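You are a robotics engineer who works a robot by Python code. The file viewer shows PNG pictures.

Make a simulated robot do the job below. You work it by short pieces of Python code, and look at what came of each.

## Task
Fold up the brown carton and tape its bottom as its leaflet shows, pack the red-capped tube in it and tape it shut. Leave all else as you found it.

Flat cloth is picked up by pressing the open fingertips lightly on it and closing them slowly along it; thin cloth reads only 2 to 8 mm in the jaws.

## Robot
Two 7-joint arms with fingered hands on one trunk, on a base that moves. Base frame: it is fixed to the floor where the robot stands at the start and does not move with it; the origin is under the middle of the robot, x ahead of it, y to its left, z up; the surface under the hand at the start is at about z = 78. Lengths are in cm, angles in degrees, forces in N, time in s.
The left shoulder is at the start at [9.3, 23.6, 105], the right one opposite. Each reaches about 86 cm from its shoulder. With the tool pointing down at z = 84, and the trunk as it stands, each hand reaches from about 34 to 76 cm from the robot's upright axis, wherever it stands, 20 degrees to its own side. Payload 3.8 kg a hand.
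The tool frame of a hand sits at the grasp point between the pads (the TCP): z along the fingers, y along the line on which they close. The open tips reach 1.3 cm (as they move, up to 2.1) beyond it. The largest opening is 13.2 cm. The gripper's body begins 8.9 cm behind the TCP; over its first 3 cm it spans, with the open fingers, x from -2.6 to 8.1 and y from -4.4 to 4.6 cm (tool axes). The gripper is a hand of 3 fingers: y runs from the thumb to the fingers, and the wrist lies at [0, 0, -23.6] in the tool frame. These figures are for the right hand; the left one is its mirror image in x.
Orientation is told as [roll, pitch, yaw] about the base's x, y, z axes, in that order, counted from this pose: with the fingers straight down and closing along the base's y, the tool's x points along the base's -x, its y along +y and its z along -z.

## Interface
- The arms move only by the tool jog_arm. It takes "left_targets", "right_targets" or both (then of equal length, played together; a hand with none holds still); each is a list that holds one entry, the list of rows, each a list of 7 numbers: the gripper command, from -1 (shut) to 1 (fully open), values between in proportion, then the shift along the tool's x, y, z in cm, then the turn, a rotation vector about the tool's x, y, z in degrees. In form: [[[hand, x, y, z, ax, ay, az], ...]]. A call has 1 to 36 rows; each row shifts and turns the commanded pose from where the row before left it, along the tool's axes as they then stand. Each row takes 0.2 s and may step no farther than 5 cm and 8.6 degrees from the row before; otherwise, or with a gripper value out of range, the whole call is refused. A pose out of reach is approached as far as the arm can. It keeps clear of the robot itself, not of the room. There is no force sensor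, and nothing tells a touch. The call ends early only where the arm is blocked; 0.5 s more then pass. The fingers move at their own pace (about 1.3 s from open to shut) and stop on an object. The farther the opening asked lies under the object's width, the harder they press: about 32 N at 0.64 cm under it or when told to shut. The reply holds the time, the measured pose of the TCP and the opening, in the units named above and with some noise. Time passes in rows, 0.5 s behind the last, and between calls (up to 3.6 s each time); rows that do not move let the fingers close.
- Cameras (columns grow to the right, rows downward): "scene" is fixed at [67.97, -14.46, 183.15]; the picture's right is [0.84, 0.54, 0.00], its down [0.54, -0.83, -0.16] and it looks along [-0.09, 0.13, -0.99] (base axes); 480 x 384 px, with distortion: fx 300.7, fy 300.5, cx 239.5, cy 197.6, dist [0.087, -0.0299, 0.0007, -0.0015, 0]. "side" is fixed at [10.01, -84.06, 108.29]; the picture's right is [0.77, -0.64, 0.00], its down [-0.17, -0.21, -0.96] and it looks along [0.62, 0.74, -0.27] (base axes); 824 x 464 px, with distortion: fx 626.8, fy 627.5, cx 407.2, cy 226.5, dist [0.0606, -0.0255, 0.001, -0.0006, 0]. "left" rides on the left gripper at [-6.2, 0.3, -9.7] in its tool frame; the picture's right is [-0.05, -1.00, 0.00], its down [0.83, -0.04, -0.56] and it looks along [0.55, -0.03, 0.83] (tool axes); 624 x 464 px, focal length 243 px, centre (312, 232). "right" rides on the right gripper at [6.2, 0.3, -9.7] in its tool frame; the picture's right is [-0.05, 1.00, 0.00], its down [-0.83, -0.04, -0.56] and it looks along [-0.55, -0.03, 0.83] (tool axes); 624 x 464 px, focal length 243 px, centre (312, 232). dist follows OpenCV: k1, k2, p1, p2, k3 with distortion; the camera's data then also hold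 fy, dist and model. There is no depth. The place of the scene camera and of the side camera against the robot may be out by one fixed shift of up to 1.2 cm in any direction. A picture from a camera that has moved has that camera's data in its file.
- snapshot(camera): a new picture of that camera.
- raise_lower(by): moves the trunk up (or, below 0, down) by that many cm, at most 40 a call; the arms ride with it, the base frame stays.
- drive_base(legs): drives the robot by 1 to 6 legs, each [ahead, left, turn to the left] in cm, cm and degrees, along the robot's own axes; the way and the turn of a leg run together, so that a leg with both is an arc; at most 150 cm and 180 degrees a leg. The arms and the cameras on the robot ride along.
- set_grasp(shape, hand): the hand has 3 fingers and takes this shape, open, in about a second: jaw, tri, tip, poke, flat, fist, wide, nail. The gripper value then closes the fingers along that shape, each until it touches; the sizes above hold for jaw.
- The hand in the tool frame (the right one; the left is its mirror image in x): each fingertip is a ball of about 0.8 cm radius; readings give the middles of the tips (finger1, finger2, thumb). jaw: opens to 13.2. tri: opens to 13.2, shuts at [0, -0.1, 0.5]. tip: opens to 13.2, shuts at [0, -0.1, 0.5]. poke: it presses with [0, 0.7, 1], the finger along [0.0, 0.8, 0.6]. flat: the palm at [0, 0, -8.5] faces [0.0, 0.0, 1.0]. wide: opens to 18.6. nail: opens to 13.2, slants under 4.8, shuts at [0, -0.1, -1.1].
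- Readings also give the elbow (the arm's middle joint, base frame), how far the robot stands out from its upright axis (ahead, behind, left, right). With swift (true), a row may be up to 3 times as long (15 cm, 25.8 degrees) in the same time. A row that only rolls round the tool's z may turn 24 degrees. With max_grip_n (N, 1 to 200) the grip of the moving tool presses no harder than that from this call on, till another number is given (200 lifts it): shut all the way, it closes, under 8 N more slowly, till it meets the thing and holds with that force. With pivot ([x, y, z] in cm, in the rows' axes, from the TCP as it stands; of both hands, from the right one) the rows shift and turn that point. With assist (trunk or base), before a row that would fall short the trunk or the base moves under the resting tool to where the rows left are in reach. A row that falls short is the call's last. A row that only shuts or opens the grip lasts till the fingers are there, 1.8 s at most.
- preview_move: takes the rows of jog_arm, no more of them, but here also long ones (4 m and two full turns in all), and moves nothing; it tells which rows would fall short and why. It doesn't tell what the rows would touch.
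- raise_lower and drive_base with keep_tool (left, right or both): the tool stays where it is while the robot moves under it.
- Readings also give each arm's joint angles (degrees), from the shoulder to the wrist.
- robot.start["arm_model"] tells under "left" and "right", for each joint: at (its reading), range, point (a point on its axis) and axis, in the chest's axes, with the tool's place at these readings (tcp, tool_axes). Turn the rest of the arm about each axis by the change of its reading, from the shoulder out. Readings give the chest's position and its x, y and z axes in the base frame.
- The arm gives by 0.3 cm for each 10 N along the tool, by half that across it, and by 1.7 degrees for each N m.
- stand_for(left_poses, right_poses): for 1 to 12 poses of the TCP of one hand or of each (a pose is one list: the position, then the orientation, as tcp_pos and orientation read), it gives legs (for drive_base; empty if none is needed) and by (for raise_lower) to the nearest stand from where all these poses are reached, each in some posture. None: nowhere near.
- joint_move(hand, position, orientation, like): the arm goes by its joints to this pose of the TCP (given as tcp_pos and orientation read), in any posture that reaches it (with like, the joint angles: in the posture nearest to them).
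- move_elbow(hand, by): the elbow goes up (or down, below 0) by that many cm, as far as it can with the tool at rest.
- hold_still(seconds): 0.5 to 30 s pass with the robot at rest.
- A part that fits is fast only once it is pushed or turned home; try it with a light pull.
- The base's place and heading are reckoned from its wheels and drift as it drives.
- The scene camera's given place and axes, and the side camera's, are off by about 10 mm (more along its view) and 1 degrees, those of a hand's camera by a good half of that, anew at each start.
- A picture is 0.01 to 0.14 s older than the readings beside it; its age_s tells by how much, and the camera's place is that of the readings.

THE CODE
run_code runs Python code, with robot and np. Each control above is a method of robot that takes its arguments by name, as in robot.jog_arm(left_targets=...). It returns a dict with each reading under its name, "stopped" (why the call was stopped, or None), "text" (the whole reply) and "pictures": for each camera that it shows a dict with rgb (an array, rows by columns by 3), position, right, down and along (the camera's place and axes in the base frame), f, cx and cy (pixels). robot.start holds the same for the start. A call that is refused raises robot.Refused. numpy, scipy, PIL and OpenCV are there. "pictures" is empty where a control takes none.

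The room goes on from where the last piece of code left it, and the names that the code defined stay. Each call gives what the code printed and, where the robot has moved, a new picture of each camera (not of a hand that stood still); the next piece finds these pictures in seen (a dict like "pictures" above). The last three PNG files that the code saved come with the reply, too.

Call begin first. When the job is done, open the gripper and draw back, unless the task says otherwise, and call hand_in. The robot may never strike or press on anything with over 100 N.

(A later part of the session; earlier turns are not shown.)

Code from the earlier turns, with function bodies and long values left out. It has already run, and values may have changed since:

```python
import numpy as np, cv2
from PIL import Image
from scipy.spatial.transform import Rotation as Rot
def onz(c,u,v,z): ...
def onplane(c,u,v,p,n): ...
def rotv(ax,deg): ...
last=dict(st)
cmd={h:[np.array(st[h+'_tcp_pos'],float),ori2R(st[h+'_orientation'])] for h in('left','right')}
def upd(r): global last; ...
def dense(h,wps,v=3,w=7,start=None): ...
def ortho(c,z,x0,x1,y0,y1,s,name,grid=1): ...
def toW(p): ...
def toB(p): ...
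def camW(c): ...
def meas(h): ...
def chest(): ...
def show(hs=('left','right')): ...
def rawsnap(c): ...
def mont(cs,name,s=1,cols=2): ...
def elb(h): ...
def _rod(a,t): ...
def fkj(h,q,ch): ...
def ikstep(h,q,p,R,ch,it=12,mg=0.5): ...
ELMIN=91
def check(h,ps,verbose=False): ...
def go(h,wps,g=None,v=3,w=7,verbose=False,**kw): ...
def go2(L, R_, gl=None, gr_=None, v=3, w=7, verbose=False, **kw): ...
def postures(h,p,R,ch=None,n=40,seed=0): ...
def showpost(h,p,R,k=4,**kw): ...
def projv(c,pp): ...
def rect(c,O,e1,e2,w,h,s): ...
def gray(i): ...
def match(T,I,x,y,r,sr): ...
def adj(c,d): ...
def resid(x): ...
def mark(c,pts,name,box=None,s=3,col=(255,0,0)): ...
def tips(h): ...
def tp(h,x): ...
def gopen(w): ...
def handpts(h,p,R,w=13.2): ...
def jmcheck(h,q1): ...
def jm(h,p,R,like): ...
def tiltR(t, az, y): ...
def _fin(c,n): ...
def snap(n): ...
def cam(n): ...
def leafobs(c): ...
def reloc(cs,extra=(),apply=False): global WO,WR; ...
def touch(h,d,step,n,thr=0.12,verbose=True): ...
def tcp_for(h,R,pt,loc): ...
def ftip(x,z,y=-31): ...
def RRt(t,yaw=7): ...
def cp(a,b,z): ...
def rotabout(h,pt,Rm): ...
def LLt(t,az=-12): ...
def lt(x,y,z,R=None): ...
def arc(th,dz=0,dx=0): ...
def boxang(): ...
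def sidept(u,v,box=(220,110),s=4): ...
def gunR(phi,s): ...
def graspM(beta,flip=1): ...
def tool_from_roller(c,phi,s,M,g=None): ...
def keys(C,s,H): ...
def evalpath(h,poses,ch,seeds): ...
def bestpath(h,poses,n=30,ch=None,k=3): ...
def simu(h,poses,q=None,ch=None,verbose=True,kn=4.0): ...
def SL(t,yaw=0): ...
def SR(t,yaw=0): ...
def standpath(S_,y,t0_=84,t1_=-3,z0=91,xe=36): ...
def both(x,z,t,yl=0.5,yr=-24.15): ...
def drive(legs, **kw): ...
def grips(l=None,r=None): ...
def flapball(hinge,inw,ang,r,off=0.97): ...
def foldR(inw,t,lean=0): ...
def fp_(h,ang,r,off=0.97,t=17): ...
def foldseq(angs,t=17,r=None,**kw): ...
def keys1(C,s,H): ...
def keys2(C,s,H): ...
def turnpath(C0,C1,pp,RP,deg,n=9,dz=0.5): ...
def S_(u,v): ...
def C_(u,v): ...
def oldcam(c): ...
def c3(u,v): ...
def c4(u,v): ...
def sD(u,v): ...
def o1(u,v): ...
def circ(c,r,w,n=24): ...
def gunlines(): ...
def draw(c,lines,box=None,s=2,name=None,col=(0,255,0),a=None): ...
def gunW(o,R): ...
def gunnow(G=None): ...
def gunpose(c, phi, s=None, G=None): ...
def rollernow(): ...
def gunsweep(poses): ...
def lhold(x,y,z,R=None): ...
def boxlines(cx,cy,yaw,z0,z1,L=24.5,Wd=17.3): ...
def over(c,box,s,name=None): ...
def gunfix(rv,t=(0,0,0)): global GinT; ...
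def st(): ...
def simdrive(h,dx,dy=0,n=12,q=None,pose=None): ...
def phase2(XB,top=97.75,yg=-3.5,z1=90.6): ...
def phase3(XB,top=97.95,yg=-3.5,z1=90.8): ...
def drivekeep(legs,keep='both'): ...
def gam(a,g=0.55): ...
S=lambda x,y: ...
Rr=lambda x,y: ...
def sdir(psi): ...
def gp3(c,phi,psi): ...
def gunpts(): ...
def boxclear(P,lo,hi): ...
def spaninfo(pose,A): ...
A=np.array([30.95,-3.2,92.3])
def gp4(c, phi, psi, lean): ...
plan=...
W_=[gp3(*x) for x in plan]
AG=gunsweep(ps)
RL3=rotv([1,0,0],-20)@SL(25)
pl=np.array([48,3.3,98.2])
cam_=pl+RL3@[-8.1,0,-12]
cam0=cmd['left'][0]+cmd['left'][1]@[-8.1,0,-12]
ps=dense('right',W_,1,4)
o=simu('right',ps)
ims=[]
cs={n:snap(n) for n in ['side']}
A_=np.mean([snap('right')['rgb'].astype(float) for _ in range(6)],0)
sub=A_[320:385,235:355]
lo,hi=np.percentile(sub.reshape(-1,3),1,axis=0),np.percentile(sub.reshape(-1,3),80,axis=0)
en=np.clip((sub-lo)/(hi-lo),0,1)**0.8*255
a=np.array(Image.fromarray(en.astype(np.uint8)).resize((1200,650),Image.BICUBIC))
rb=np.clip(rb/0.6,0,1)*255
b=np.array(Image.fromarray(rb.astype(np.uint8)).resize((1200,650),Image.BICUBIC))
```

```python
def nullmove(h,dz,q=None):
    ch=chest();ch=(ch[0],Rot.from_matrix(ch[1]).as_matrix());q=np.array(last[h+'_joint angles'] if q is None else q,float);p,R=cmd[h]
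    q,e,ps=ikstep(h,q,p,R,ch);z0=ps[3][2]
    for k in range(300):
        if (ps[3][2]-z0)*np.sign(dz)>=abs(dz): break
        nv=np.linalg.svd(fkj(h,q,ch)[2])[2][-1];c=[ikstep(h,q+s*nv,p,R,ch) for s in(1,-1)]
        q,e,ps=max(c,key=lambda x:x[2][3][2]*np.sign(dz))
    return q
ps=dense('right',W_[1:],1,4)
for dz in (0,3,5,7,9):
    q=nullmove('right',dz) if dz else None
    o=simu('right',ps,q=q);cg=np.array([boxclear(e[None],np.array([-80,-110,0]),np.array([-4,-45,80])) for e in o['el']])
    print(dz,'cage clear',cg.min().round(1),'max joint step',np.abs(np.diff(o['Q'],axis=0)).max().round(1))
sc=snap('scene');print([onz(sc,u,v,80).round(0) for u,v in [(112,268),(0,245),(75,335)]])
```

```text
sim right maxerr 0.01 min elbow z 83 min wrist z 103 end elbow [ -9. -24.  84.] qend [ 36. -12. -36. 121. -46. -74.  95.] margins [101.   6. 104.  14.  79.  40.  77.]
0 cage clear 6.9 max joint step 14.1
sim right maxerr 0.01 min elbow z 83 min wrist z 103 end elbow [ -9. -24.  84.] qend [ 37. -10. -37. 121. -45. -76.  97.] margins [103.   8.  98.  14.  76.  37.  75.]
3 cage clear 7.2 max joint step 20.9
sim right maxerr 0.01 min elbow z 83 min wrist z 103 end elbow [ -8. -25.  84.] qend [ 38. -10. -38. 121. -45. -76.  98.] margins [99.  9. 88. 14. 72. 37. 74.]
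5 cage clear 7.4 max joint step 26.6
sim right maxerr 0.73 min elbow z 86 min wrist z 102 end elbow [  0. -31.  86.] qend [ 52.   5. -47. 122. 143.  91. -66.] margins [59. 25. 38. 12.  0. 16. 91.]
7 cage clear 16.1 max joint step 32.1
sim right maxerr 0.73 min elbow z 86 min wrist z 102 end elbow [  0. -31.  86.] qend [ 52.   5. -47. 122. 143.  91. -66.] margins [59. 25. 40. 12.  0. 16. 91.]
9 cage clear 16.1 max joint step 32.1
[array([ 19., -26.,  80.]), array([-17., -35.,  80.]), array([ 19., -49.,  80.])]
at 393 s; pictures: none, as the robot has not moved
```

```python
o1=simu('right',ps,verbose=False);o2=simu('right',ps,q=nullmove('right',8),verbose=False)
cage=[np.array([[-60,-45,z],[-4,-45,z],[-4,-100,z]]) for z in (80,10)]+[np.array([[-4,-45,80],[-4,-45,0]])]
a=draw(sc,cage,(0,170,220,384),4.5)
a=draw(sc,[o1['el']],(0,170,220,384),4.5,None,(255,0,0),a);a=draw(sc,[o2['el']],(0,170,220,384),4.5,'a.png',(0,150,255),a)
```

```text
at 393 s; pictures: a.png
```

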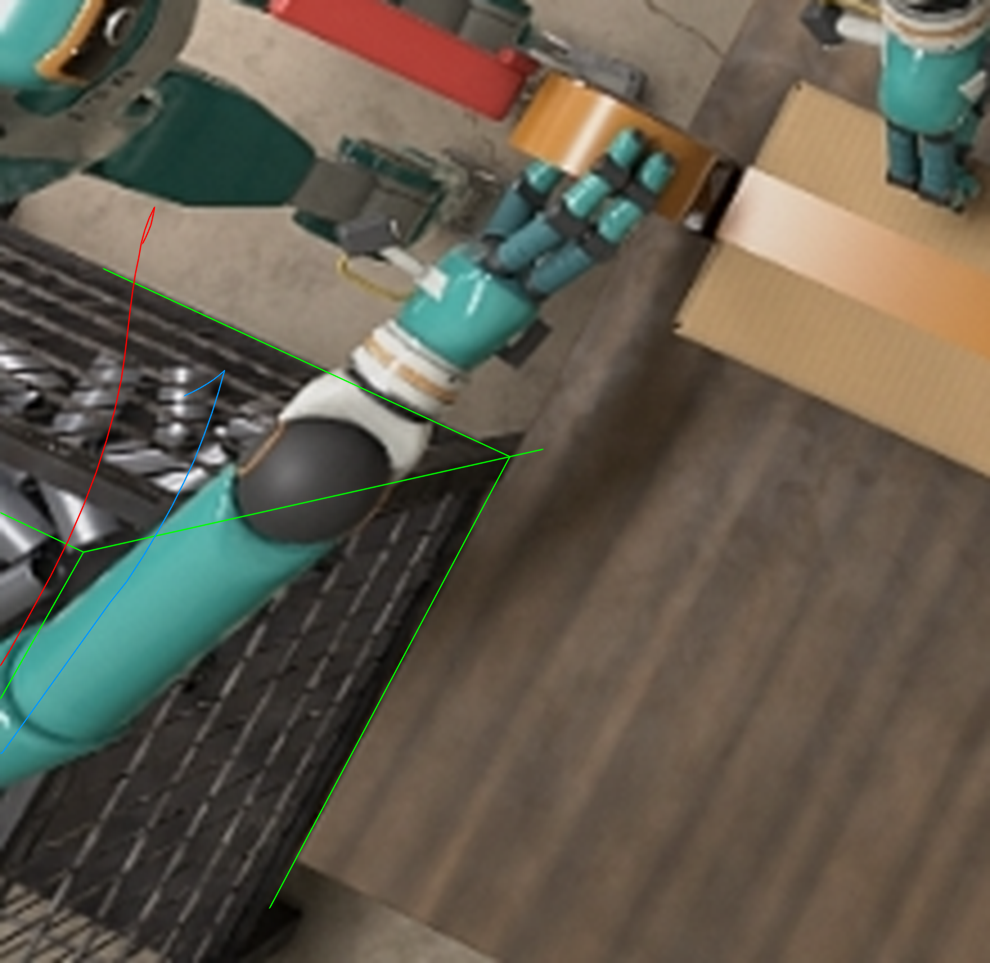

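```python
ch=chest()
for dx,dy in ((0,6),(0,10),(-3,10),(3,10),(0,14)):
    o=simu('right',[(cmd['right'][0]-np.array([dx,dy,0])*k/8,cmd['right'][1]) for k in range(1,9)],verbose=False)
    o=simu('right',ps,q=o['q'],ch=(ch[0]+[dx,dy,0],ch[1]));cg=np.array([boxclear(e[None],np.array([-80,-110,0]),np.array([-4,-45,80])) for e in o['el']])
    ol=simu('left',[(cmd['left'][0]-np.array([dx,dy,0])*k/8,cmd['left'][1]) for k in range(1,9)],verbose=False)
    print((dx,dy),'cage clear',cg.min().round(1),'max joint step',np.abs(np.diff(o['Q'],axis=0)).max().round(1),'left err',round(ol['err'],2),ol['mar'].round(0))
print([onz(sc,u,v,80).round(0) for u,v in [(178,85),(232,42),(137,0)]],[onz(sc,u,v,10).round(0) for u,v in [(178,85)]])
```

```text
sim right maxerr 0.02 min elbow z 82 min wrist z 103 end elbow [-11. -20.  82.] qend [ 31.  -9. -30. 130. -38. -72.  88.] margins [ 97.  11. 108.   8.  63.  42.  84.]
(0, 6) cage clear 7.7 max joint step 15.1 left err 0.01 [ 73.  65.  93.  58.  68.  37. 115.]
sim right maxerr 0.01 min elbow z 81 min wrist z 103 end elbow [-12. -17.  82.] qend [ 28.  -7. -25. 135. -32. -72.  83.] margins [ 94.  14. 111.   4.  55.  43.  89.]
(0, 10) cage clear 8.8 max joint step 16.7 left err 0.02 [ 71.  60.  92.  55.  68.  37. 116.]
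sim right maxerr 0.01 min elbow z 82 min wrist z 103 end elbow [-13. -18.  82.] qend [ 33.  -6. -21. 130. -29. -70.  84.] margins [ 99.  15. 115.  10.  53.  44.  88.]
(-3, 10) cage clear 9.6 max joint step 17.6 left err 0.02 [ 67.  54.  92.  39.  68.  37. 113.]
sim right maxerr 0.08 min elbow z 81 min wrist z 103 end elbow [-15. -13.  83.] qend [ 18. -18. -27. 139. -35. -66.  72.] margins [ 76.   1. 109.   0.  57.  46. 100.]
(3, 10) cage clear 8.1 max joint step 27.8 left err 0.02 [ 73.  65.  92.  60.  68.  37. 117.]
sim right maxerr 0.02 min elbow z 81 min wrist z 103 end elbow [-13. -15.  81.] qend [ 27.  -5. -19. 139. -25. -71.  78.] margins [ 93.  17. 115.   2.  47.  44.  94.]
(0, 14) cage clear 10.2 max joint step 18.5 left err 0.0 [ 69.  55.  91.  52.  68.  37. 116.]
[array([10., 41., 80.]), array([21., 64., 80.]), array([-18.,  64.,  80.])] [array([-20.,  69.,  10.])]
at 393 s; pictures: none, as the robot has not moved
```

```python
q=nullmove('right',10)
mid=gp3([27.1,-3.25,88.6],219,-38)
ps1=dense('right',[W_[1],mid],1,4);o=simu('right',ps1,q=q);print(o['Q'][::2].round(0))
sv=cmd['right'];cmd['right']=list(mid)
for dz in (-15,-20,-24):
    q2=nullmove('right',dz,o['q']);print(dz,q2.round(0))
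    ps2=dense('right',W_[2:],1,4);o2=simu('right',ps2,q=q2);cg=np.array([boxclear(e[None],np.array([-80,-110,0]),np.array([-4,-45,80])) for e in o2['el']])
    print('cage',cg.min().round(1),'step',np.abs(np.diff(o2['Q'],axis=0)).max().round(1),o2['el'][0].round(0))
cmd['right']=sv
```

```text
sim right maxerr 0.24 min elbow z 109 min wrist z 103 end elbow [ 15. -41. 117.] qend [ 109.   43. -105.  132.  164.   73.  -29.] margins [ 61.  66.  42.  12.   0.  42. 139.]
[[  80.   61.  -71.  117.  130.   -1.  -16.]
 [  94.   62.  -89.  123.  136.   18.  -17.]
 [ 100.   59.  -98.  127.  145.   34.  -24.]
 [ 103.   55. -101.  130.  152.   47.  -29.]
 [ 104.   49. -101.  132.  159.   60.  -32.]
 [ 109.   43. -105.  132.  164.   73.  -29.]]
-15 [ 109.   43. -105.  132.  164.   73.  -29.]
sim right maxerr 0.73 min elbow z 86 min wrist z 102 end elbow [  0. -31.  86.] qend [ 52.   5. -47. 122. 143.  91. -66.] margins [83. 25. 63. 13.  0. 16. 91.]
cage 16.1 step 30.5 [ 13. -44. 106.]
-20 [ 109.   43. -105.  132.  164.   73.  -29.]
sim right maxerr 0.73 min elbow z 86 min wrist z 102 end elbow [  0. -31.  86.] qend [ 52.   5. -47. 122. 143.  91. -66.] margins [83. 25. 63. 13.  0. 16. 91.]
cage 16.1 step 30.5 [ 13. -44. 106.]
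-24 [ 109.   43. -105.  132.  164.   73.  -29.]
sim right maxerr 0.73 min elbow z 86 min wrist z 102 end elbow [  0. -31.  86.] qend [ 52.   5. -47. 122. 143.  91. -66.] margins [83. 25. 63. 13.  0. 16. 91.]
cage 16.1 step 30.5 [ 13. -44. 106.]
at 393 s; pictures: none, as the robot has not moved
```

```python
r=upd(robot.move_elbow(hand='right',by=12));show(['right'])
ims=[]
for w in [W_[1],gp3([27.1,-3.25,88.6],219,-35)]:
    go('right',[w],v=0.6,w=3,verbose=True);st()
    c=snap('right');ims.append(gam(mark(c,[],None,(170,280,370,430),4),.7))
mont(ims,'a.png',1,2);show(['right'])
cs={n:snap(n) for n in ['side']}
Image.fromarray(gam(mark(cs['side'],[],None,(160,120,340,290),5),.7)).save('b.png')
```

```text
right [ 23.91  -3.62 100.63] ori [ 79.3  37.5 -17.1] w 9.47 err [ 0.02  0.04 -0.08] 0.3 J [78, 60, -67, 114, 147, -8, -34] elb [  8. -54. 108.]
t 395.0 stopped None base [-9.79, -30.95, 8.3] chest [-22.11 -10.15 113.68]
sim right maxerr 0.00 min elbow z 108 min wrist z 103 end elbow [ 11. -50. 113.] qend [ 94.  57. -91. 129. 153.  37. -36.] margins [ 76.  80.  56.  15.  11.  78. 136.]
roller [27.25 -3.43 88.78] err [ 0.06 -0.11 -0.02] [-0.19  0.11  0.24] w 9.47 L err [ 0.19 -0.08  0.62]
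sim right maxerr 0.00 min elbow z 112 min wrist z 103 end elbow [ 13. -45. 112.] qend [ 98.  47. -94. 132. 163.  65. -40.] margins [ 72.  70.  53.  12.   1.  50. 132.]
roller [27.17 -3.26 88.42] err [ 0.04  0.01 -0.2 ] [-0.1  -0.16  0.04] w 9.47 L err [ 0.19 -0.09  0.62]
right [23.38 -0.92 99.7 ] ori [ 80.8  34.6 -51.1] w 9.47 err [ 0.04  0.01 -0.2 ] 0.2 J [97, 47, -93, 132, 163, 64, -42] elb [ 13. -45. 112.]
t 398.4 stopped None base [-9.79, -30.95, 8.3] chest [-21.95 -10.22 113.47]
at 398 s; pictures: scene, right, side, a.png, b.png
```

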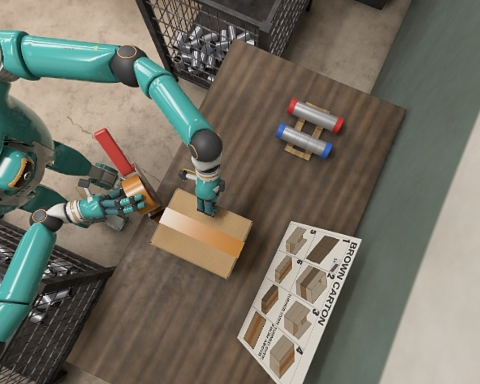

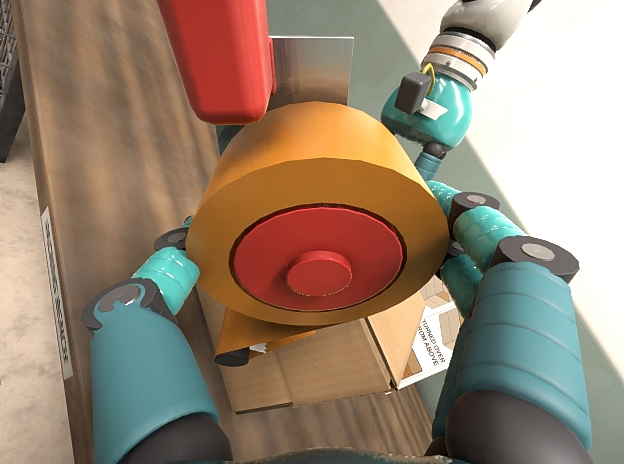

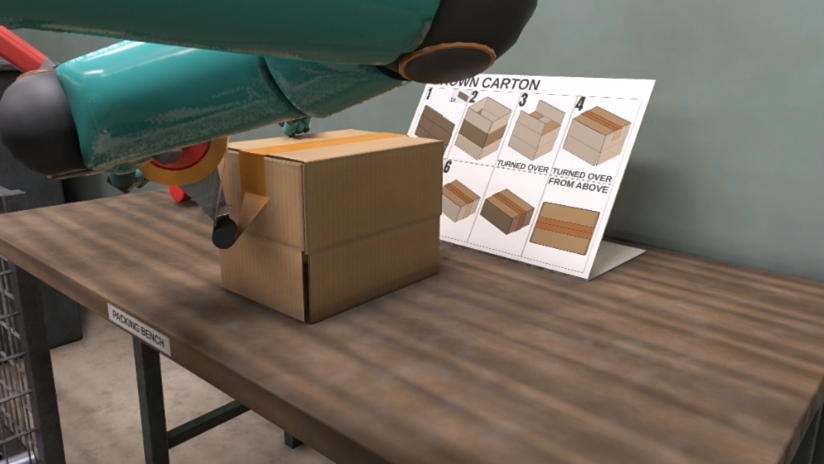

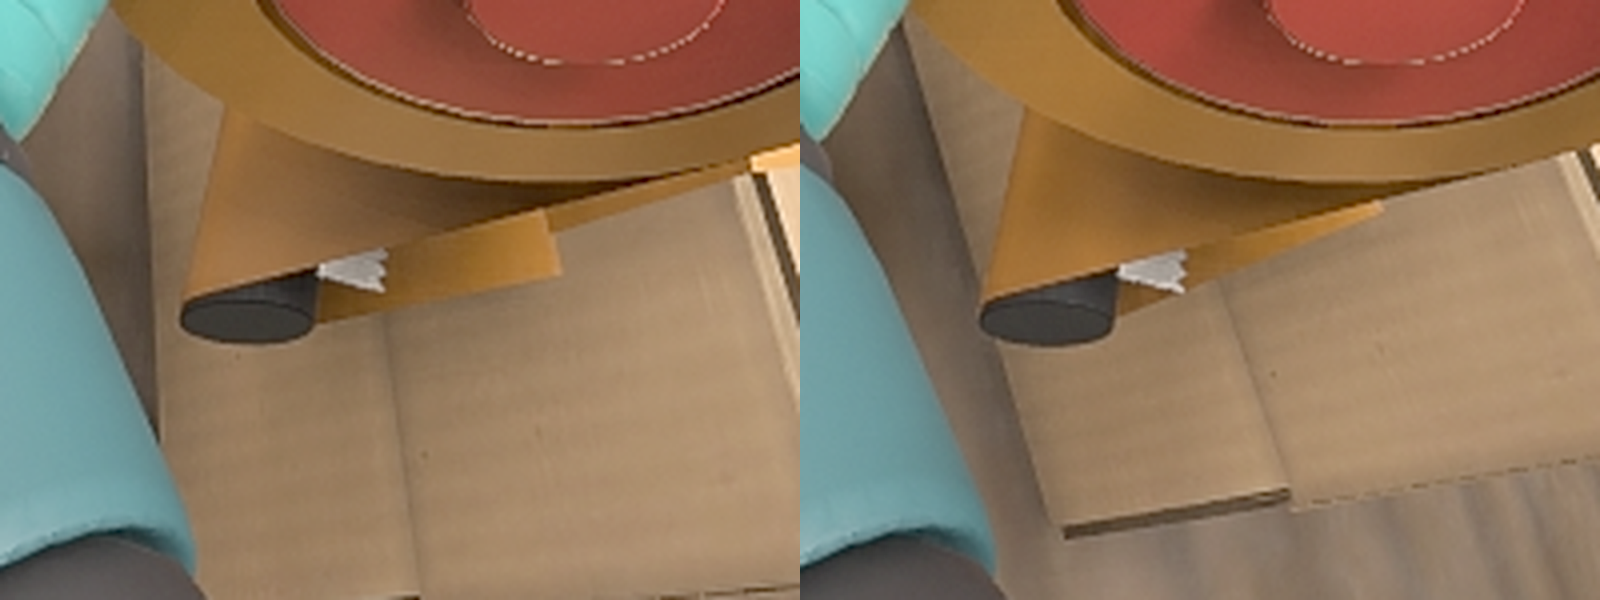

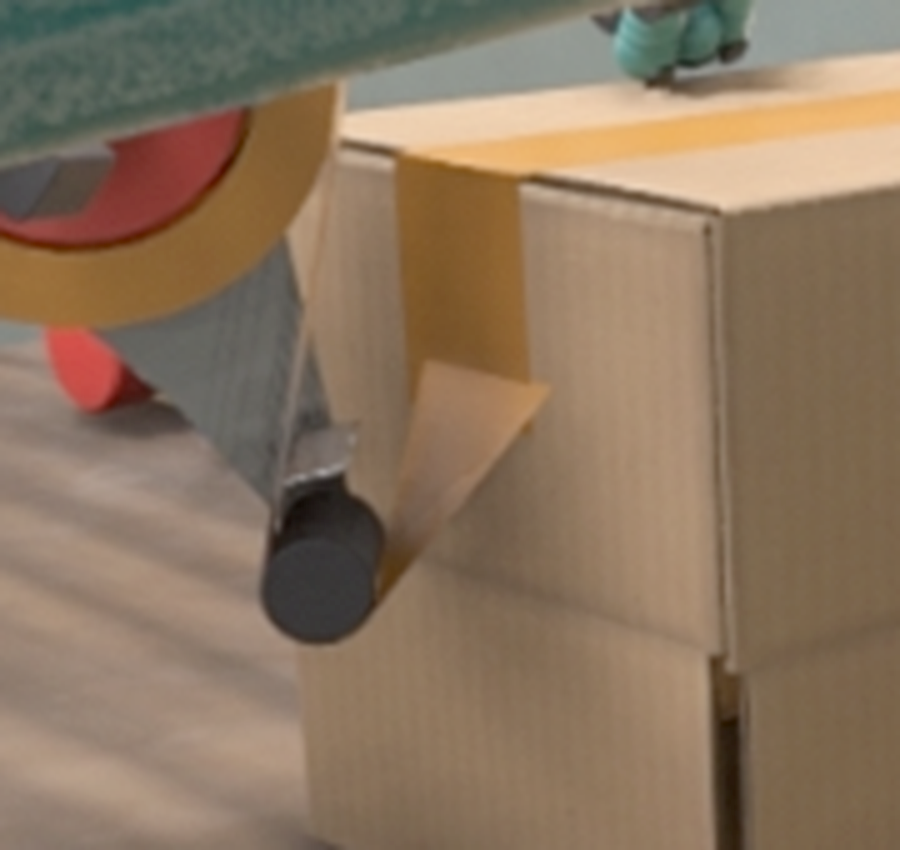

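```python
r=upd(robot.move_elbow(hand='right',by=-16));show(['right'])
ps2=dense('right',W_[2:],1,4);o2=simu('right',ps2);cg=np.array([boxclear(e[None],np.array([-80,-110,0]),np.array([-4,-45,80])) for e in o2['el']])
print('cage',cg.min().round(1),'step',np.abs(np.diff(o2['Q'],axis=0)).max().round(1));print(np.c_[o2['Q'],o2['el'],o2['E']][::2].round(1))
```

```text
right [23.37 -0.91 99.72] ori [ 80.8  34.6 -51. ] w 9.47 err [ 0.03  0.02 -0.18] 0.2 J [94, 47, -90, 131, 164, 63, -44] elb [ 13. -45. 111.]
t 398.9 stopped None base [-9.79, -30.95, 8.3] chest [-21.91 -10.13 113.6 ]
sim right maxerr 0.69 min elbow z 87 min wrist z 102 end elbow [  0. -31.  87.] qend [ 52.   6. -47. 122. 144.  91. -65.] margins [62. 26. 42. 13.  0. 15. 92.]
cage 16.0 step 29.1
[[ 108.    43.  -104.5  131.4  163.5   72.5  -29.5   14.5  -41.3  116.6    0.2]
 [  62.5   29.6  -59.9  129.6  163.5   70.5  -80.     6.6  -41.7   93.1    0.4]
 [  62.5   24.3  -59.5  127.7  160.3   78.1  -80.1    6.4  -39.    92.1    0. ]
 [  62.1   18.7  -59.3  124.7  155.3   84.6  -79.9    5.9  -36.    91.1    0. ]
 [  62.1   13.3  -59.   120.8  150.4   90.3  -79.4    5.3  -33.1   90.4    0. ]
 [  61.9    8.   -58.4  116.2  144.8   95.4  -78.1    4.6  -30.2   90.     0. ]
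 [  62.2    2.9  -57.3  110.8  139.6   99.8  -76.4    3.9  -27.5   89.9    0. ]
 [  58.9    4.   -53.8  114.8  140.5   97.3  -72.8    2.9  -28.7   88.8    0. ]
 [  55.4    5.   -50.4  118.6  141.9   94.4  -69.     1.7  -29.8   87.6    0. ]
 [  51.8    6.1  -47.   122.   143.8   91.2  -64.9    0.4  -31.    86.6    0. ]]
at 399 s; pictures: scene, side
```

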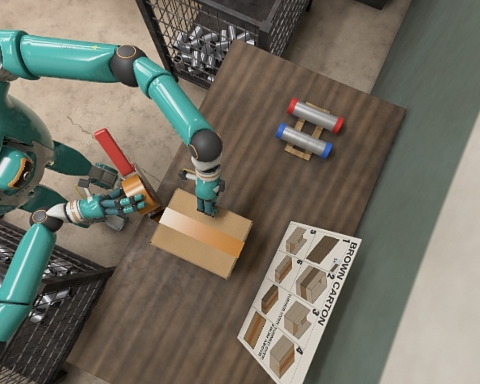

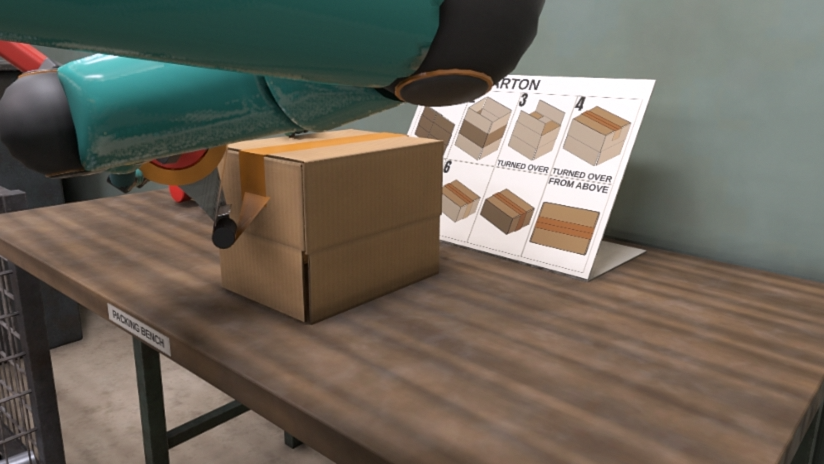

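```python
def nullsweep(h,pose,q,n=40,sg=-1):
    ch=chest();ch=(ch[0],Rot.from_matrix(ch[1]).as_matrix());p,R=pose;q,e,ps=ikstep(h,np.array(q,float),p,R,ch);out=[]
    prev=None
    for k in range(n):
        nv=np.linalg.svd(fkj(h,q,ch)[2])[2][-1]
        if prev is None:
            c=[ikstep(h,q+s*nv*2,p,R,ch) for s in(1,-1)];nv=nv*(1 if (c[0][2][3][2]-c[1][2][3][2])*sg>0 else -1)
        else: nv=nv*np.sign(nv@prev)
        prev=nv;q,e,ps=ikstep(h,q+nv*4,p,R,ch);out.append(np.r_[q,ps[3],e])
    return np.array(out)
for ph,psi in ((219,-28),(226,-30),(226,-35),(230,-35)):
    w=gp3([26.8,-3.25,88.8],ph,psi);o=simu('right',dense('right',[w],1,3),verbose=False)
    S_=nullsweep('right',w,o['q']);print(ph,psi,np.round(spaninfo(w,A),2));print(S_[::6].round(0))
```

```text
219 -28 [96.62  5.29 -1.99  1.69]
[[ 93.  53. -89. 132. 161.  51. -43.  12. -48. 111.   0.]
 [ 88.  52. -83. 132. 164.  50. -49.  11. -49. 109.   0.]
 [ 88.  52. -83. 132. 164.  50. -49.  11. -49. 109.   0.]
 [ 88.  52. -83. 132. 164.  50. -49.  11. -49. 109.   0.]
 [ 88.  52. -83. 132. 164.  50. -49.  11. -49. 109.   0.]
 [ 88.  52. -83. 132. 164.  50. -49.  11. -49. 109.   0.]
 [ 88.  52. -83. 132. 164.  50. -49.  11. -49. 109.   0.]]
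226 -30 [104.33   5.29  -2.12   1.62]
[[ 96.  54. -91. 131. 164.  50. -35.  12. -48. 113.   0.]
 [ 96.  54. -91. 131. 164.  50. -34.  12. -48. 113.   0.]
 [ 96.  54. -91. 131. 164.  50. -34.  12. -48. 113.   0.]
 [ 96.  54. -91. 131. 164.  50. -34.  12. -48. 113.   0.]
 [ 96.  54. -91. 131. 164.  50. -34.  12. -48. 113.   0.]
 [ 96.  54. -91. 131. 164.  50. -34.  12. -48. 113.   0.]
 [ 96.  54. -91. 131. 164.  50. -34.  12. -48. 113.   0.]]
226 -35 [106.37   5.29  -2.42   1.46]
[[ 107.   49. -102.  132.  164.   62.  -25.   13.  -45.  117.    0.]
 [ 107.   49. -102.  132.  164.   62.  -25.   13.  -45.  117.    0.]
 [ 107.   49. -102.  132.  164.   62.  -25.   13.  -45.  117.    0.]
 [ 107.   49. -102.  132.  164.   62.  -25.   13.  -45.  117.    0.]
 [ 107.   49. -102.  132.  164.   62.  -25.   13.  -45.  117.    0.]
 [ 107.   49. -102.  132.  164.   62.  -25.   13.  -45.  117.    0.]
 [ 107.   49. -102.  132.  164.   62.  -25.   13.  -45.  117.    0.]]
230 -35 [110.37   5.29  -2.42   1.04]
[[ 109.   51. -104.  131.  164.   59.  -19.   13.  -45.  118.    0.]
 [ 109.   51. -104.  131.  164.   59.  -19.   13.  -45.  118.    0.]
 [ 109.   51. -104.  131.  164.   59.  -19.   13.  -45.  118.    0.]
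 [ 109.   51. -104.  131.  164.   59.  -19.   13.  -45.  118.    0.]
 [ 109.   51. -104.  131.  164.   59.  -19.   13.  -45.  118.    0.]
 [ 109.   51. -104.  131.  164.   59.  -19.   13.  -45.  118.    0.]
 [ 109.   51. -104.  131.  164.   59.  -19.   13.  -45.  118.    0.]]
at 399 s; pictures: none, as the robot has not moved
```

```python
for ph,psi in ((216,-15),(216,-20),(212,-24)):
    w=gp3([27.0,-3.25,88.8],ph,psi);o=simu('right',dense('right',[w],1,3),verbose=False)
    S_=nullsweep('right',w,o['q'],n=60);print(ph,psi,np.round(spaninfo(w,A),2));print(S_[::10].round(0))
ch=chest();cb=ch[0]*[1,1,0]+[-2,0,0]
def chmove(dx,dy,dth,dz=0):
    Rz=rotv([0,0,1],dth);return (cb+Rz@(ch[0]-cb)+[dx,dy,dz],Rz@ch[1])
def simbase(h,dx,dy,dth,dz=0,n=8,q=None,pose=None):
    for k in range(1,n+1):
        o=simu(h,[pose or cmd[h]],q=q,ch=chmove(dx*k/n,dy*k/n,dth*k/n,dz*k/n),verbose=False);q=o['q']
    return o
for m in ((0,10,0),(-5,12,0),(-5,10,-15),(-8,14,-20),(-3,18,-10),(0,20,-20)):
    o=simbase('right',*m);ol=simbase('left',*m)
    print(m,'left err %.1f'%ol['err'],ol['mar'].min().round(0),'right now',o['q'].round(0))
    o2=simu('right',ps2,q=o['q'],ch=chmove(*m));print('   step',np.abs(np.diff(o2['Q'],axis=0)).max().round(1))
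```

```text
216 -15 [92.05  5.14 -1.07  2.  ]
[[ 91.  59. -89. 128. 148.  29. -36.  10. -52. 112.   0.]
 [ 78.  58. -73. 128. 166.  25. -60.   8. -53. 107.   0.]
 [ 78.  58. -73. 128. 166.  25. -60.   8. -53. 107.   0.]
 [ 78.  58. -73. 128. 166.  25. -60.   8. -53. 107.   0.]
 [ 78.  58. -73. 128. 166.  25. -60.   8. -53. 107.   0.]
 [ 78.  58. -73. 128. 166.  25. -60.   8. -53. 107.   0.]]
216 -20 [93.09  5.14 -1.4   1.79]
[[ 93.  57. -91. 130. 153.  39. -40.  11. -50. 112.   0.]
 [ 81.  56. -77. 130. 164.  35. -57.   9. -51. 107.   0.]
 [ 81.  56. -77. 130. 164.  35. -57.   9. -51. 107.   0.]
 [ 81.  56. -77. 130. 164.  35. -57.   9. -51. 107.   0.]
 [ 81.  56. -77. 130. 164.  35. -57.   9. -51. 107.   0.]
 [ 81.  56. -77. 130. 164.  35. -57.   9. -51. 107.   0.]]
212 -24 [90.14  5.14 -1.65  1.63]
[[ 93.  53. -92. 132. 155.  49. -46.  12. -48. 111.   0.]
 [ 78.  51. -75. 132. 164.  44. -65.   9. -50. 105.   0.]
 [ 78.  51. -75. 132. 164.  44. -65.   9. -50. 105.   0.]
 [ 78.  51. -75. 132. 164.  44. -65.   9. -50. 105.   0.]
 [ 78.  51. -75. 132. 164.  44. -65.   9. -50. 105.   0.]
 [ 78.  51. -75. 132. 164.  44. -65.   9. -50. 105.   0.]]
(0, 10, 0) left err 0.0 40.0 right now [ 91.  68. -94. 140. 154.  52. -37.]
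sim right maxerr 0.02 min elbow z 92 min wrist z 103 end elbow [  4. -35.  92.] qend [ 56.  33. -50. 137. 159.  96. -50.] margins [ 78.  51.  53.   3.   1.   5. 111.]
   step 18.4
(-5, 12, 0) left err 0.2 9.0 right now [ 91.  71. -92. 131. 151.  41. -32.]
sim right maxerr 0.79 min elbow z 84 min wrist z 102 end elbow [ -9. -25.  84.] qend [ 40.  13. -25. 129. 158.  77. -79.] margins [70. 36. 48. 10.  1. 31. 79.]
   step 36.3
(-5, 10, -15) left err 0.0 40.0 right now [ 98.  49. -91. 117. 156.  34. -34.]
sim right maxerr 2.87 min elbow z 85 min wrist z 102 end elbow [-13. -22.  85.] qend [ 47.  -3. -32. 115. 157.  68. -84.] margins [54. 19. 37. 24.  0. 42. 72.]
   step 37.2
(-8, 14, -20) left err 0.0 40.0 right now [ 96.  47. -87. 107. 150.  21. -29.]
sim right maxerr 2.96 min elbow z 86 min wrist z 101 end elbow [-19. -10.  87.] qend [  43.  -22.  -14.  107.  164.   55. -114.] margins [45.  1. 28. 32.  0. 53. 58.]
   step 49.0
(-3, 18, -10) left err 0.0 42.0 right now [ 89.  70. -89. 128. 145.  29. -28.]
sim right maxerr 0.99 min elbow z 83 min wrist z 102 end elbow [-14. -16.  83.] qend [ 36.   1. -20. 129. 164.  68. -96.] margins [57. 21. 34. 11.  0. 37. 69.]
   step 35.4
(0, 20, -20) left err 0.0 44.0 right now [ 91.  63. -87. 125. 144.  23. -28.]
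sim right maxerr 2.71 min elbow z 83 min wrist z 102 end elbow [-14. -17.  83.] qend [ 38.   4. -29. 127. 164.  68. -90.] margins [59. 22. 38. 13.  0. 38. 69.]
   step 33.9
at 399 s; pictures: none, as the robot has not moved
```

```python
cs={n:snap(n) for n in ['side','right','scene']}
BX=[43.2,-3.25,0.5,86.75,96.95]
over(cs['side'],(120,120,330,290),5.5,'a.png')
for nm,(x,y) in dict(top_l=(398,157),top_r=(520,177),anch_l=(428,361),anch_r=(551,386),end_r=(533,433),crease=(650,635),walltop=(700,218)).items():
    print(nm,onplane(cs['side'],160+x/5-.5,120+y/5-.5,np.array([30.95,0,0]),np.array([1.,0,0])).round(2))
over(cs['right'],(130,60,480,464),2.5,'b.png')
```

```text
top_l [30.95 -0.81 96.95]
top_r [30.95 -5.56 97.03]
anch_l [30.95 -1.49 92.16]
anch_r [30.95 -6.29 92.33]
end_r [30.95 -5.5  91.09]
crease [30.95 -9.52 87.08]
walltop [ 30.95 -11.89  96.89]
at 399 s; pictures: a.png, b.png
```

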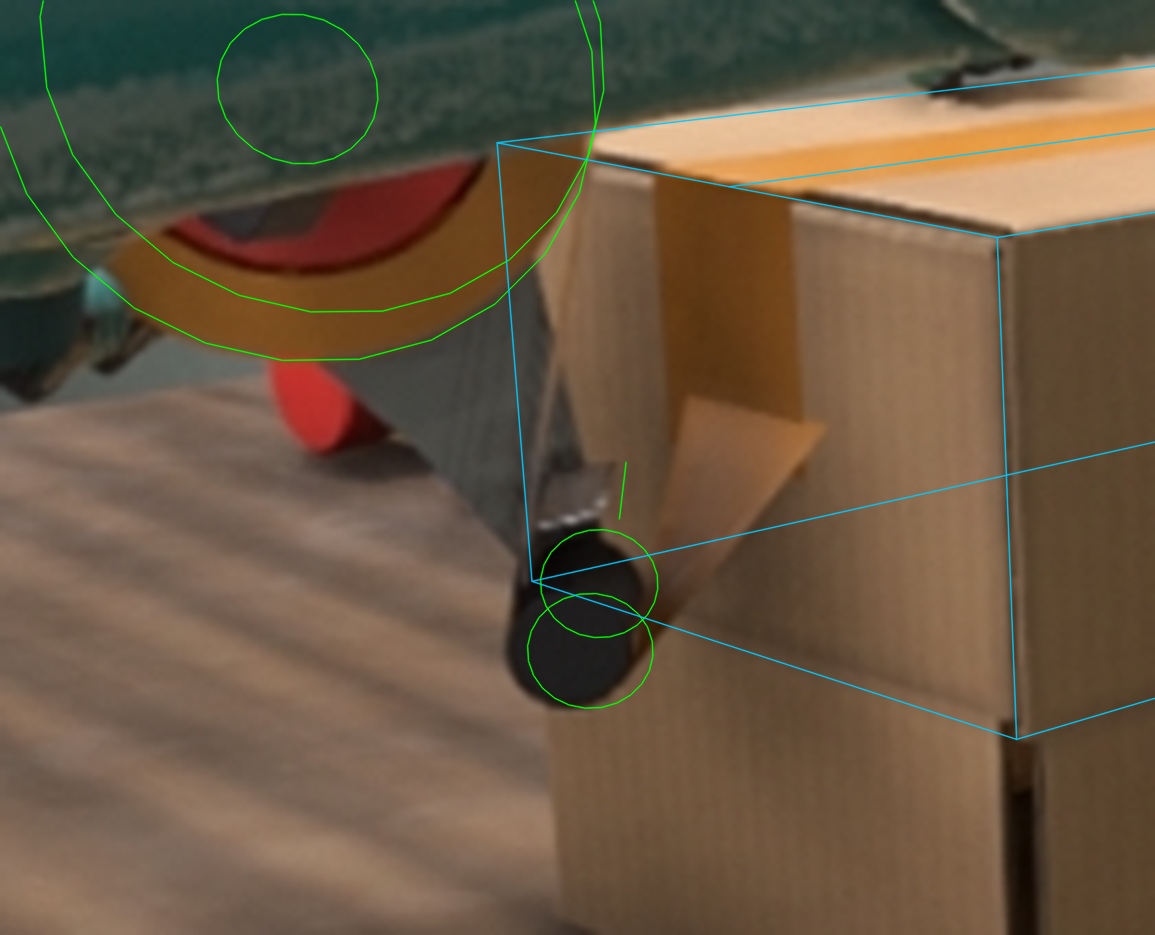

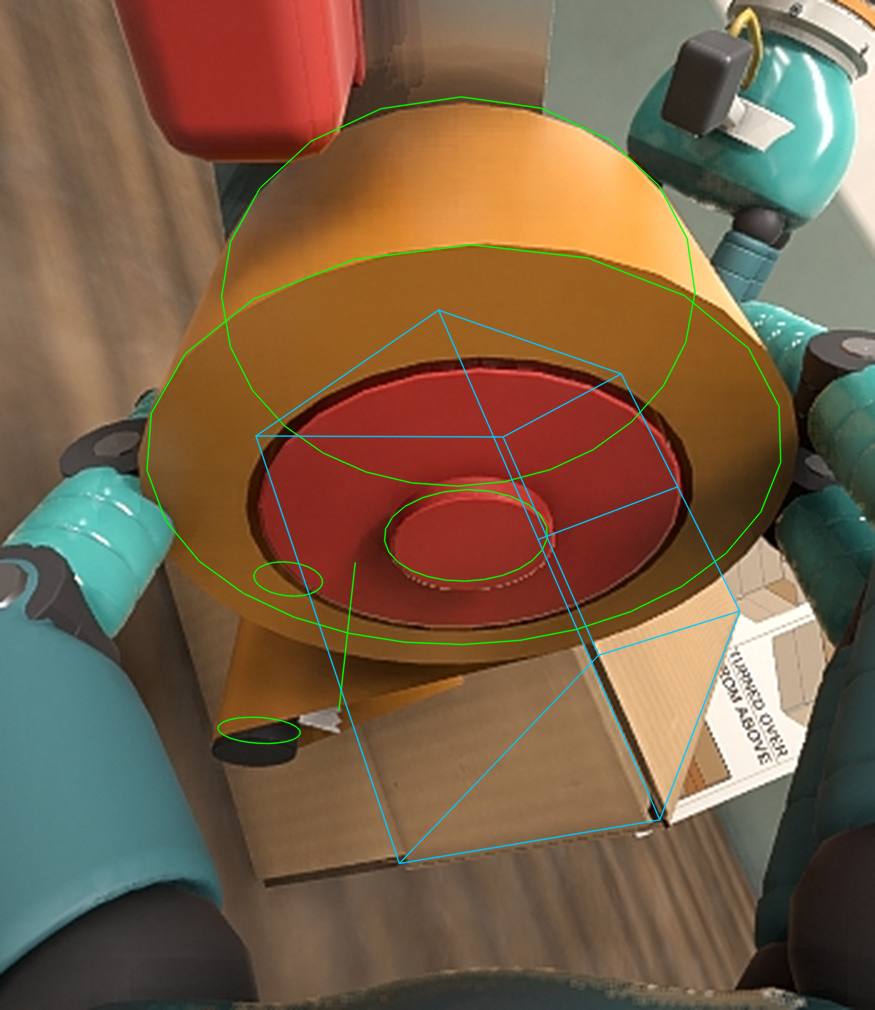

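```python
gunfix([0,-1.3,-1.7],[0,0,0.2])
a1=over(cs['side'],(150,170,290,270),5);a2=over(cs['right'],(180,290,320,390),5)
go('right',[gp3([27.1,-3.4,88.9],221,-18),gp3([27.6,-3.45,89.6],225,0),gp3([28.5,-3.45,91.0],230,0)],v=0.6,w=3,verbose=True);st()
cs={n:snap(n) for n in ['side','right']}
a3=over(cs['side'],(180,140,320,240),5);a4=over(cs['right'],(180,290,320,390),5)
mont([a1,a2,a3,a4],'a.png',1,2);print(np.round(spaninfo(cmd['right'],np.array([30.95,-3.9,92.3])),2))
```

```text
sim right maxerr 0.01 min elbow z 106 min wrist z 103 end elbow [  8. -53. 107.] qend [ 78.  58. -61. 108. 139. -17. -18.] margins [ 75.  72.  56.  12.   2.  56. 129.]
roller [28.66 -3.39 90.85] err [ 0.1   0.1  -0.16] [-0.22 -0.31  0.2 ] w 9.47 L err [ 0.18 -0.09  0.63]
[103.59   2.54   0.45   1.12]
at 403 s; pictures: scene, right, side, a.png
```

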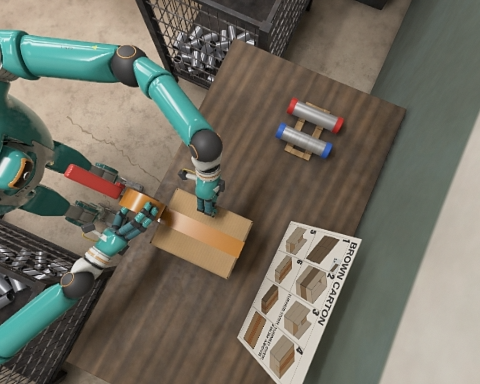

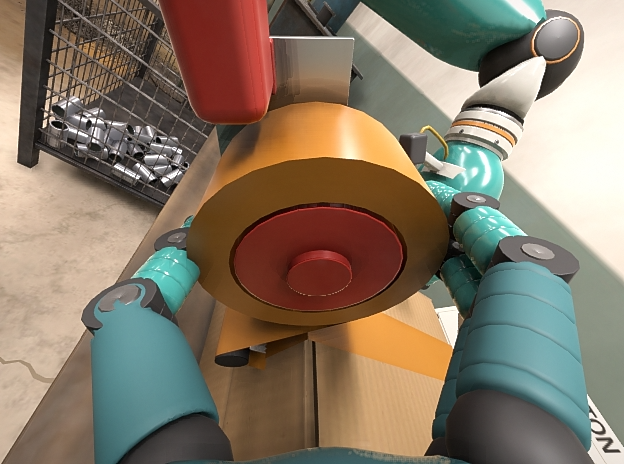

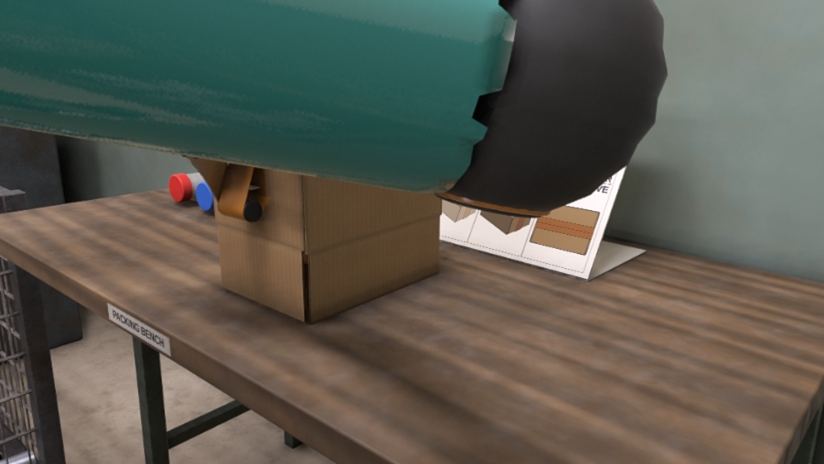

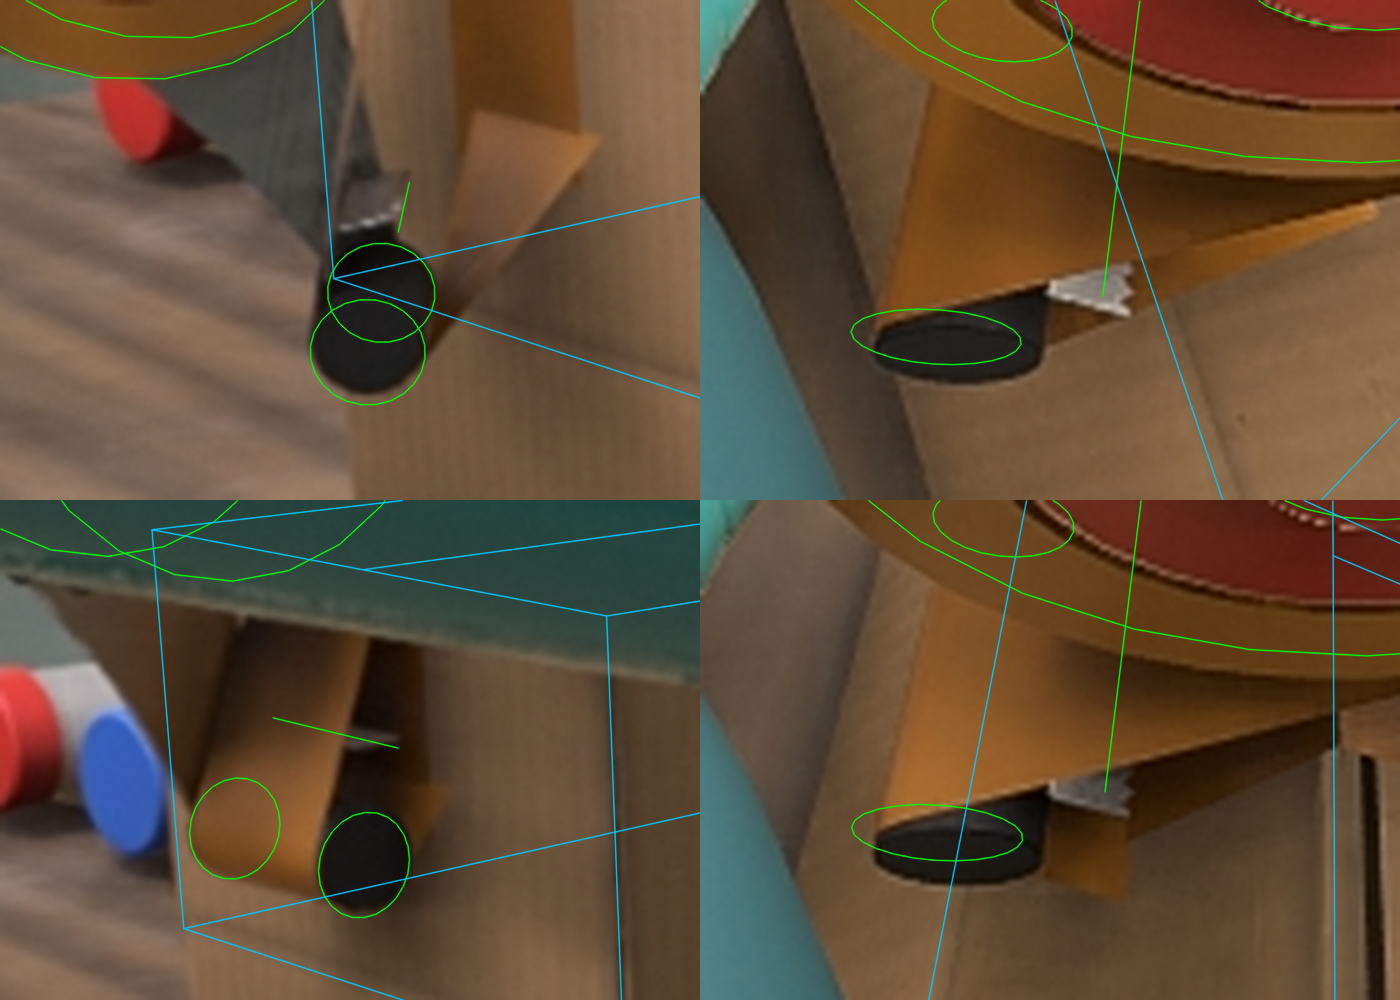

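```python
ims=[]
for x,z,ph in ((29.9,91.3,228),(30.1,91.3,231),(30.0,91.4,235),(29.85,91.5,239)):
    go('right',[gp3([x,-3.3,z],ph,0)],v=0.4,w=2);st()
    c=snap('right');s_=snap('side');ims+=[gam(mark(c,[],None,(200,310,320,390),5),.7),gam(mark(s_,[],None,(200,155,320,235),5),.7)]
mont(ims,'a.png',1,2)
```

```text
roller [29.52 -3.21 91.24] err [-0.18  0.11 -0.02] [-0.14  0.94  0.23] w 9.47 L err [ 0.18 -0.09  0.63]
roller [29.53 -3.2  91.23] err [-0.28  0.13 -0.02] [-0.2   1.4   0.29] w 9.47 L err [ 0.17 -0.06  0.63]
roller [29.28 -3.18 91.39] err [-0.44  0.18  0.01] [-0.31  1.34  0.69] w 9.47 L err [ 0.19 -0.06  0.63]
roller [29.   -3.12 91.47] err [-0.59  0.22 -0.03] [-0.17  1.22  0.9 ] w 9.47 L err [ 0.19 -0.06  0.63]
at 406 s; pictures: scene, right, side, a.png
```

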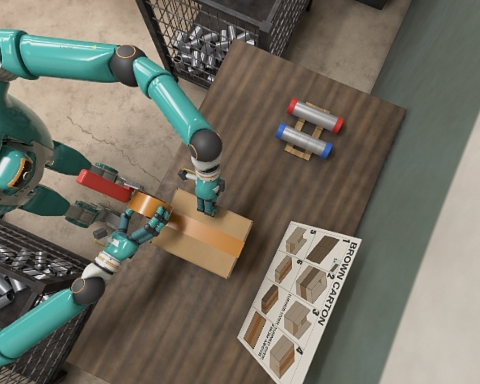

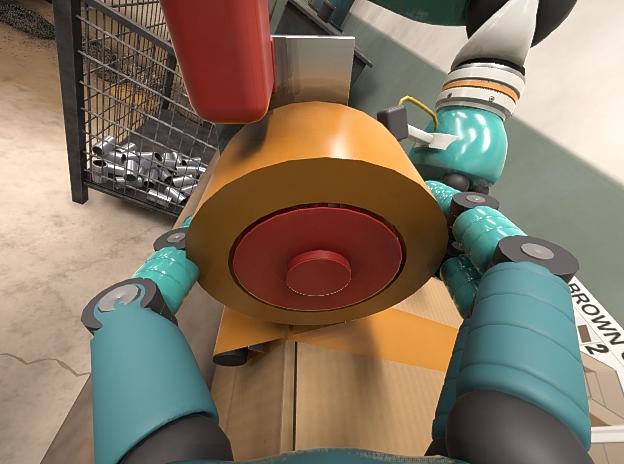

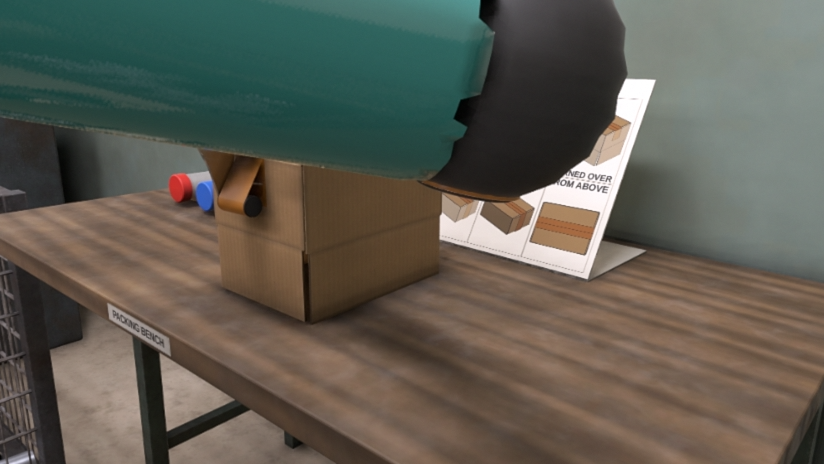

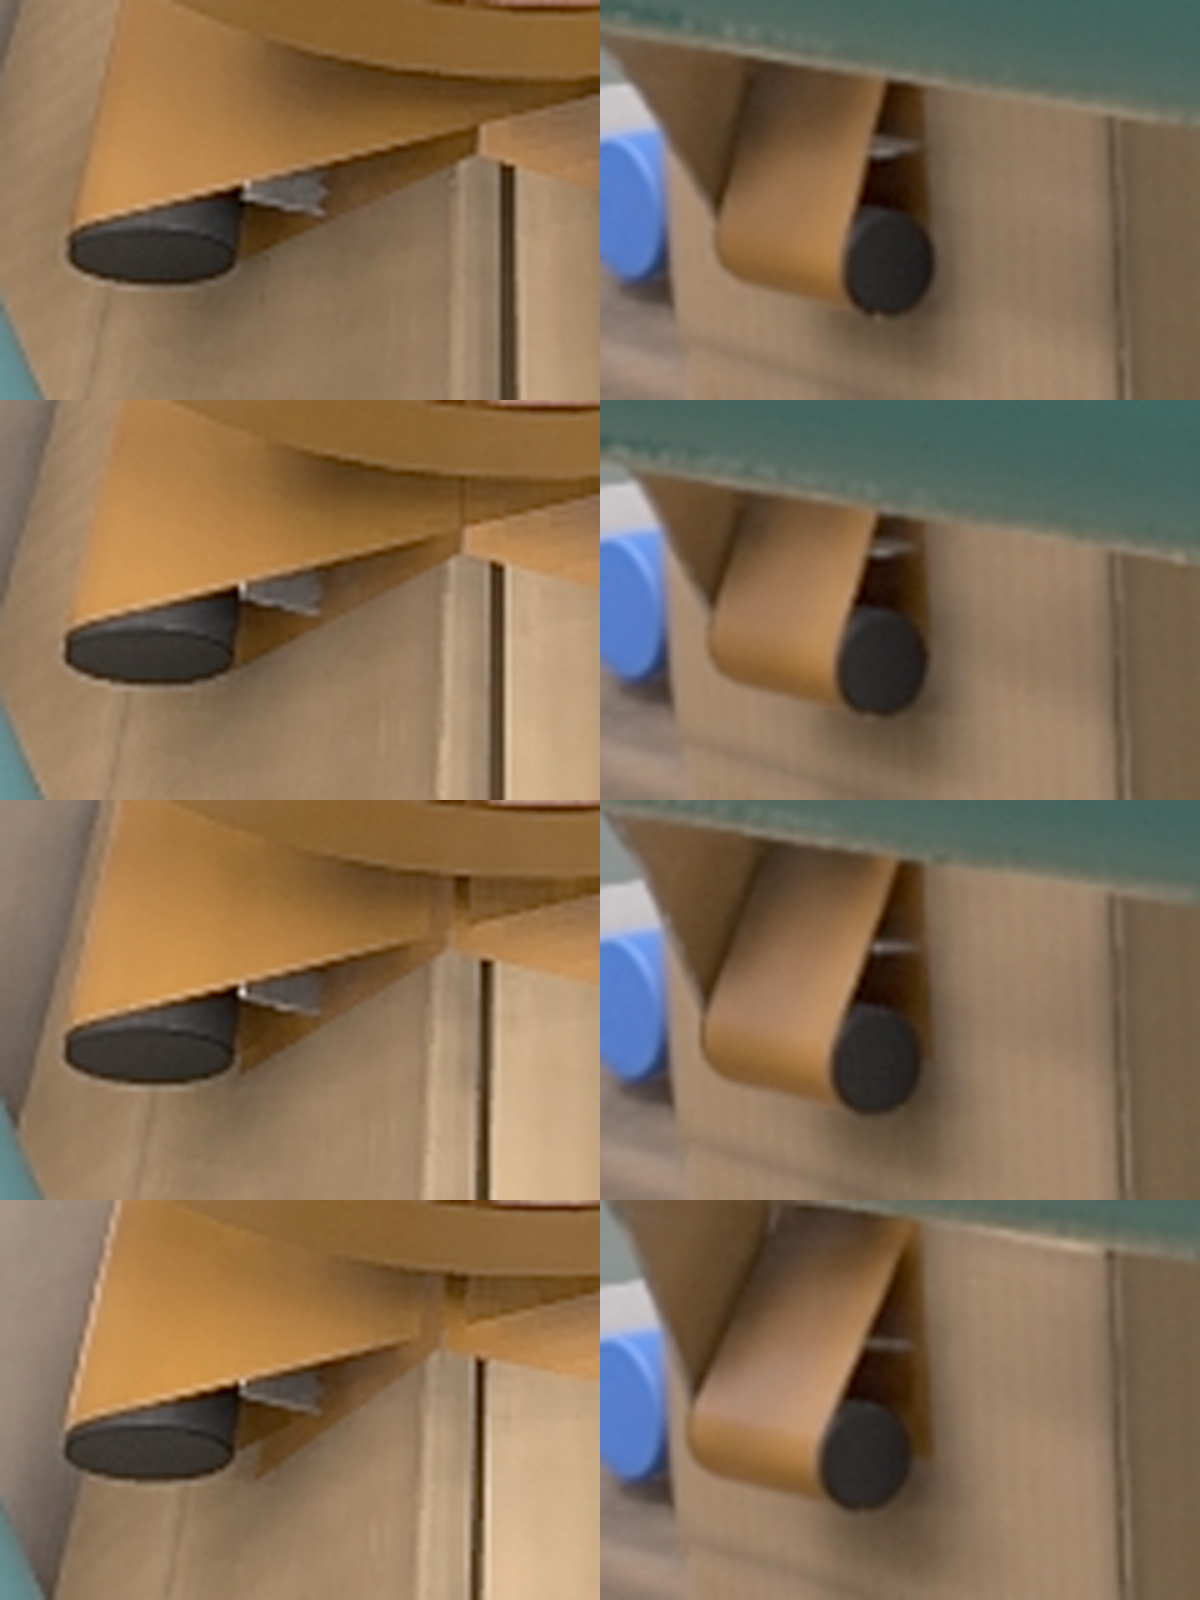

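```python
go('right',[gp3([27.5,-3.3,91.5],238,0)],v=0.4,w=2);st()
c=snap('right');s_=snap('side');ims=[gam(mark(c,[],None,(200,310,320,390),6),.7),gam(mark(s_,[],None,(200,155,320,235),6),.7)]
mont(ims,'a.png',1,2)
```

```text
roller [27.51 -3.27 91.29] err [ 0.06  0.04 -0.2 ] [-0.04  0.26  0.17] w 9.46 L err [ 0.19 -0.07  0.63]
at 408 s; pictures: scene, right, side, a.png
```

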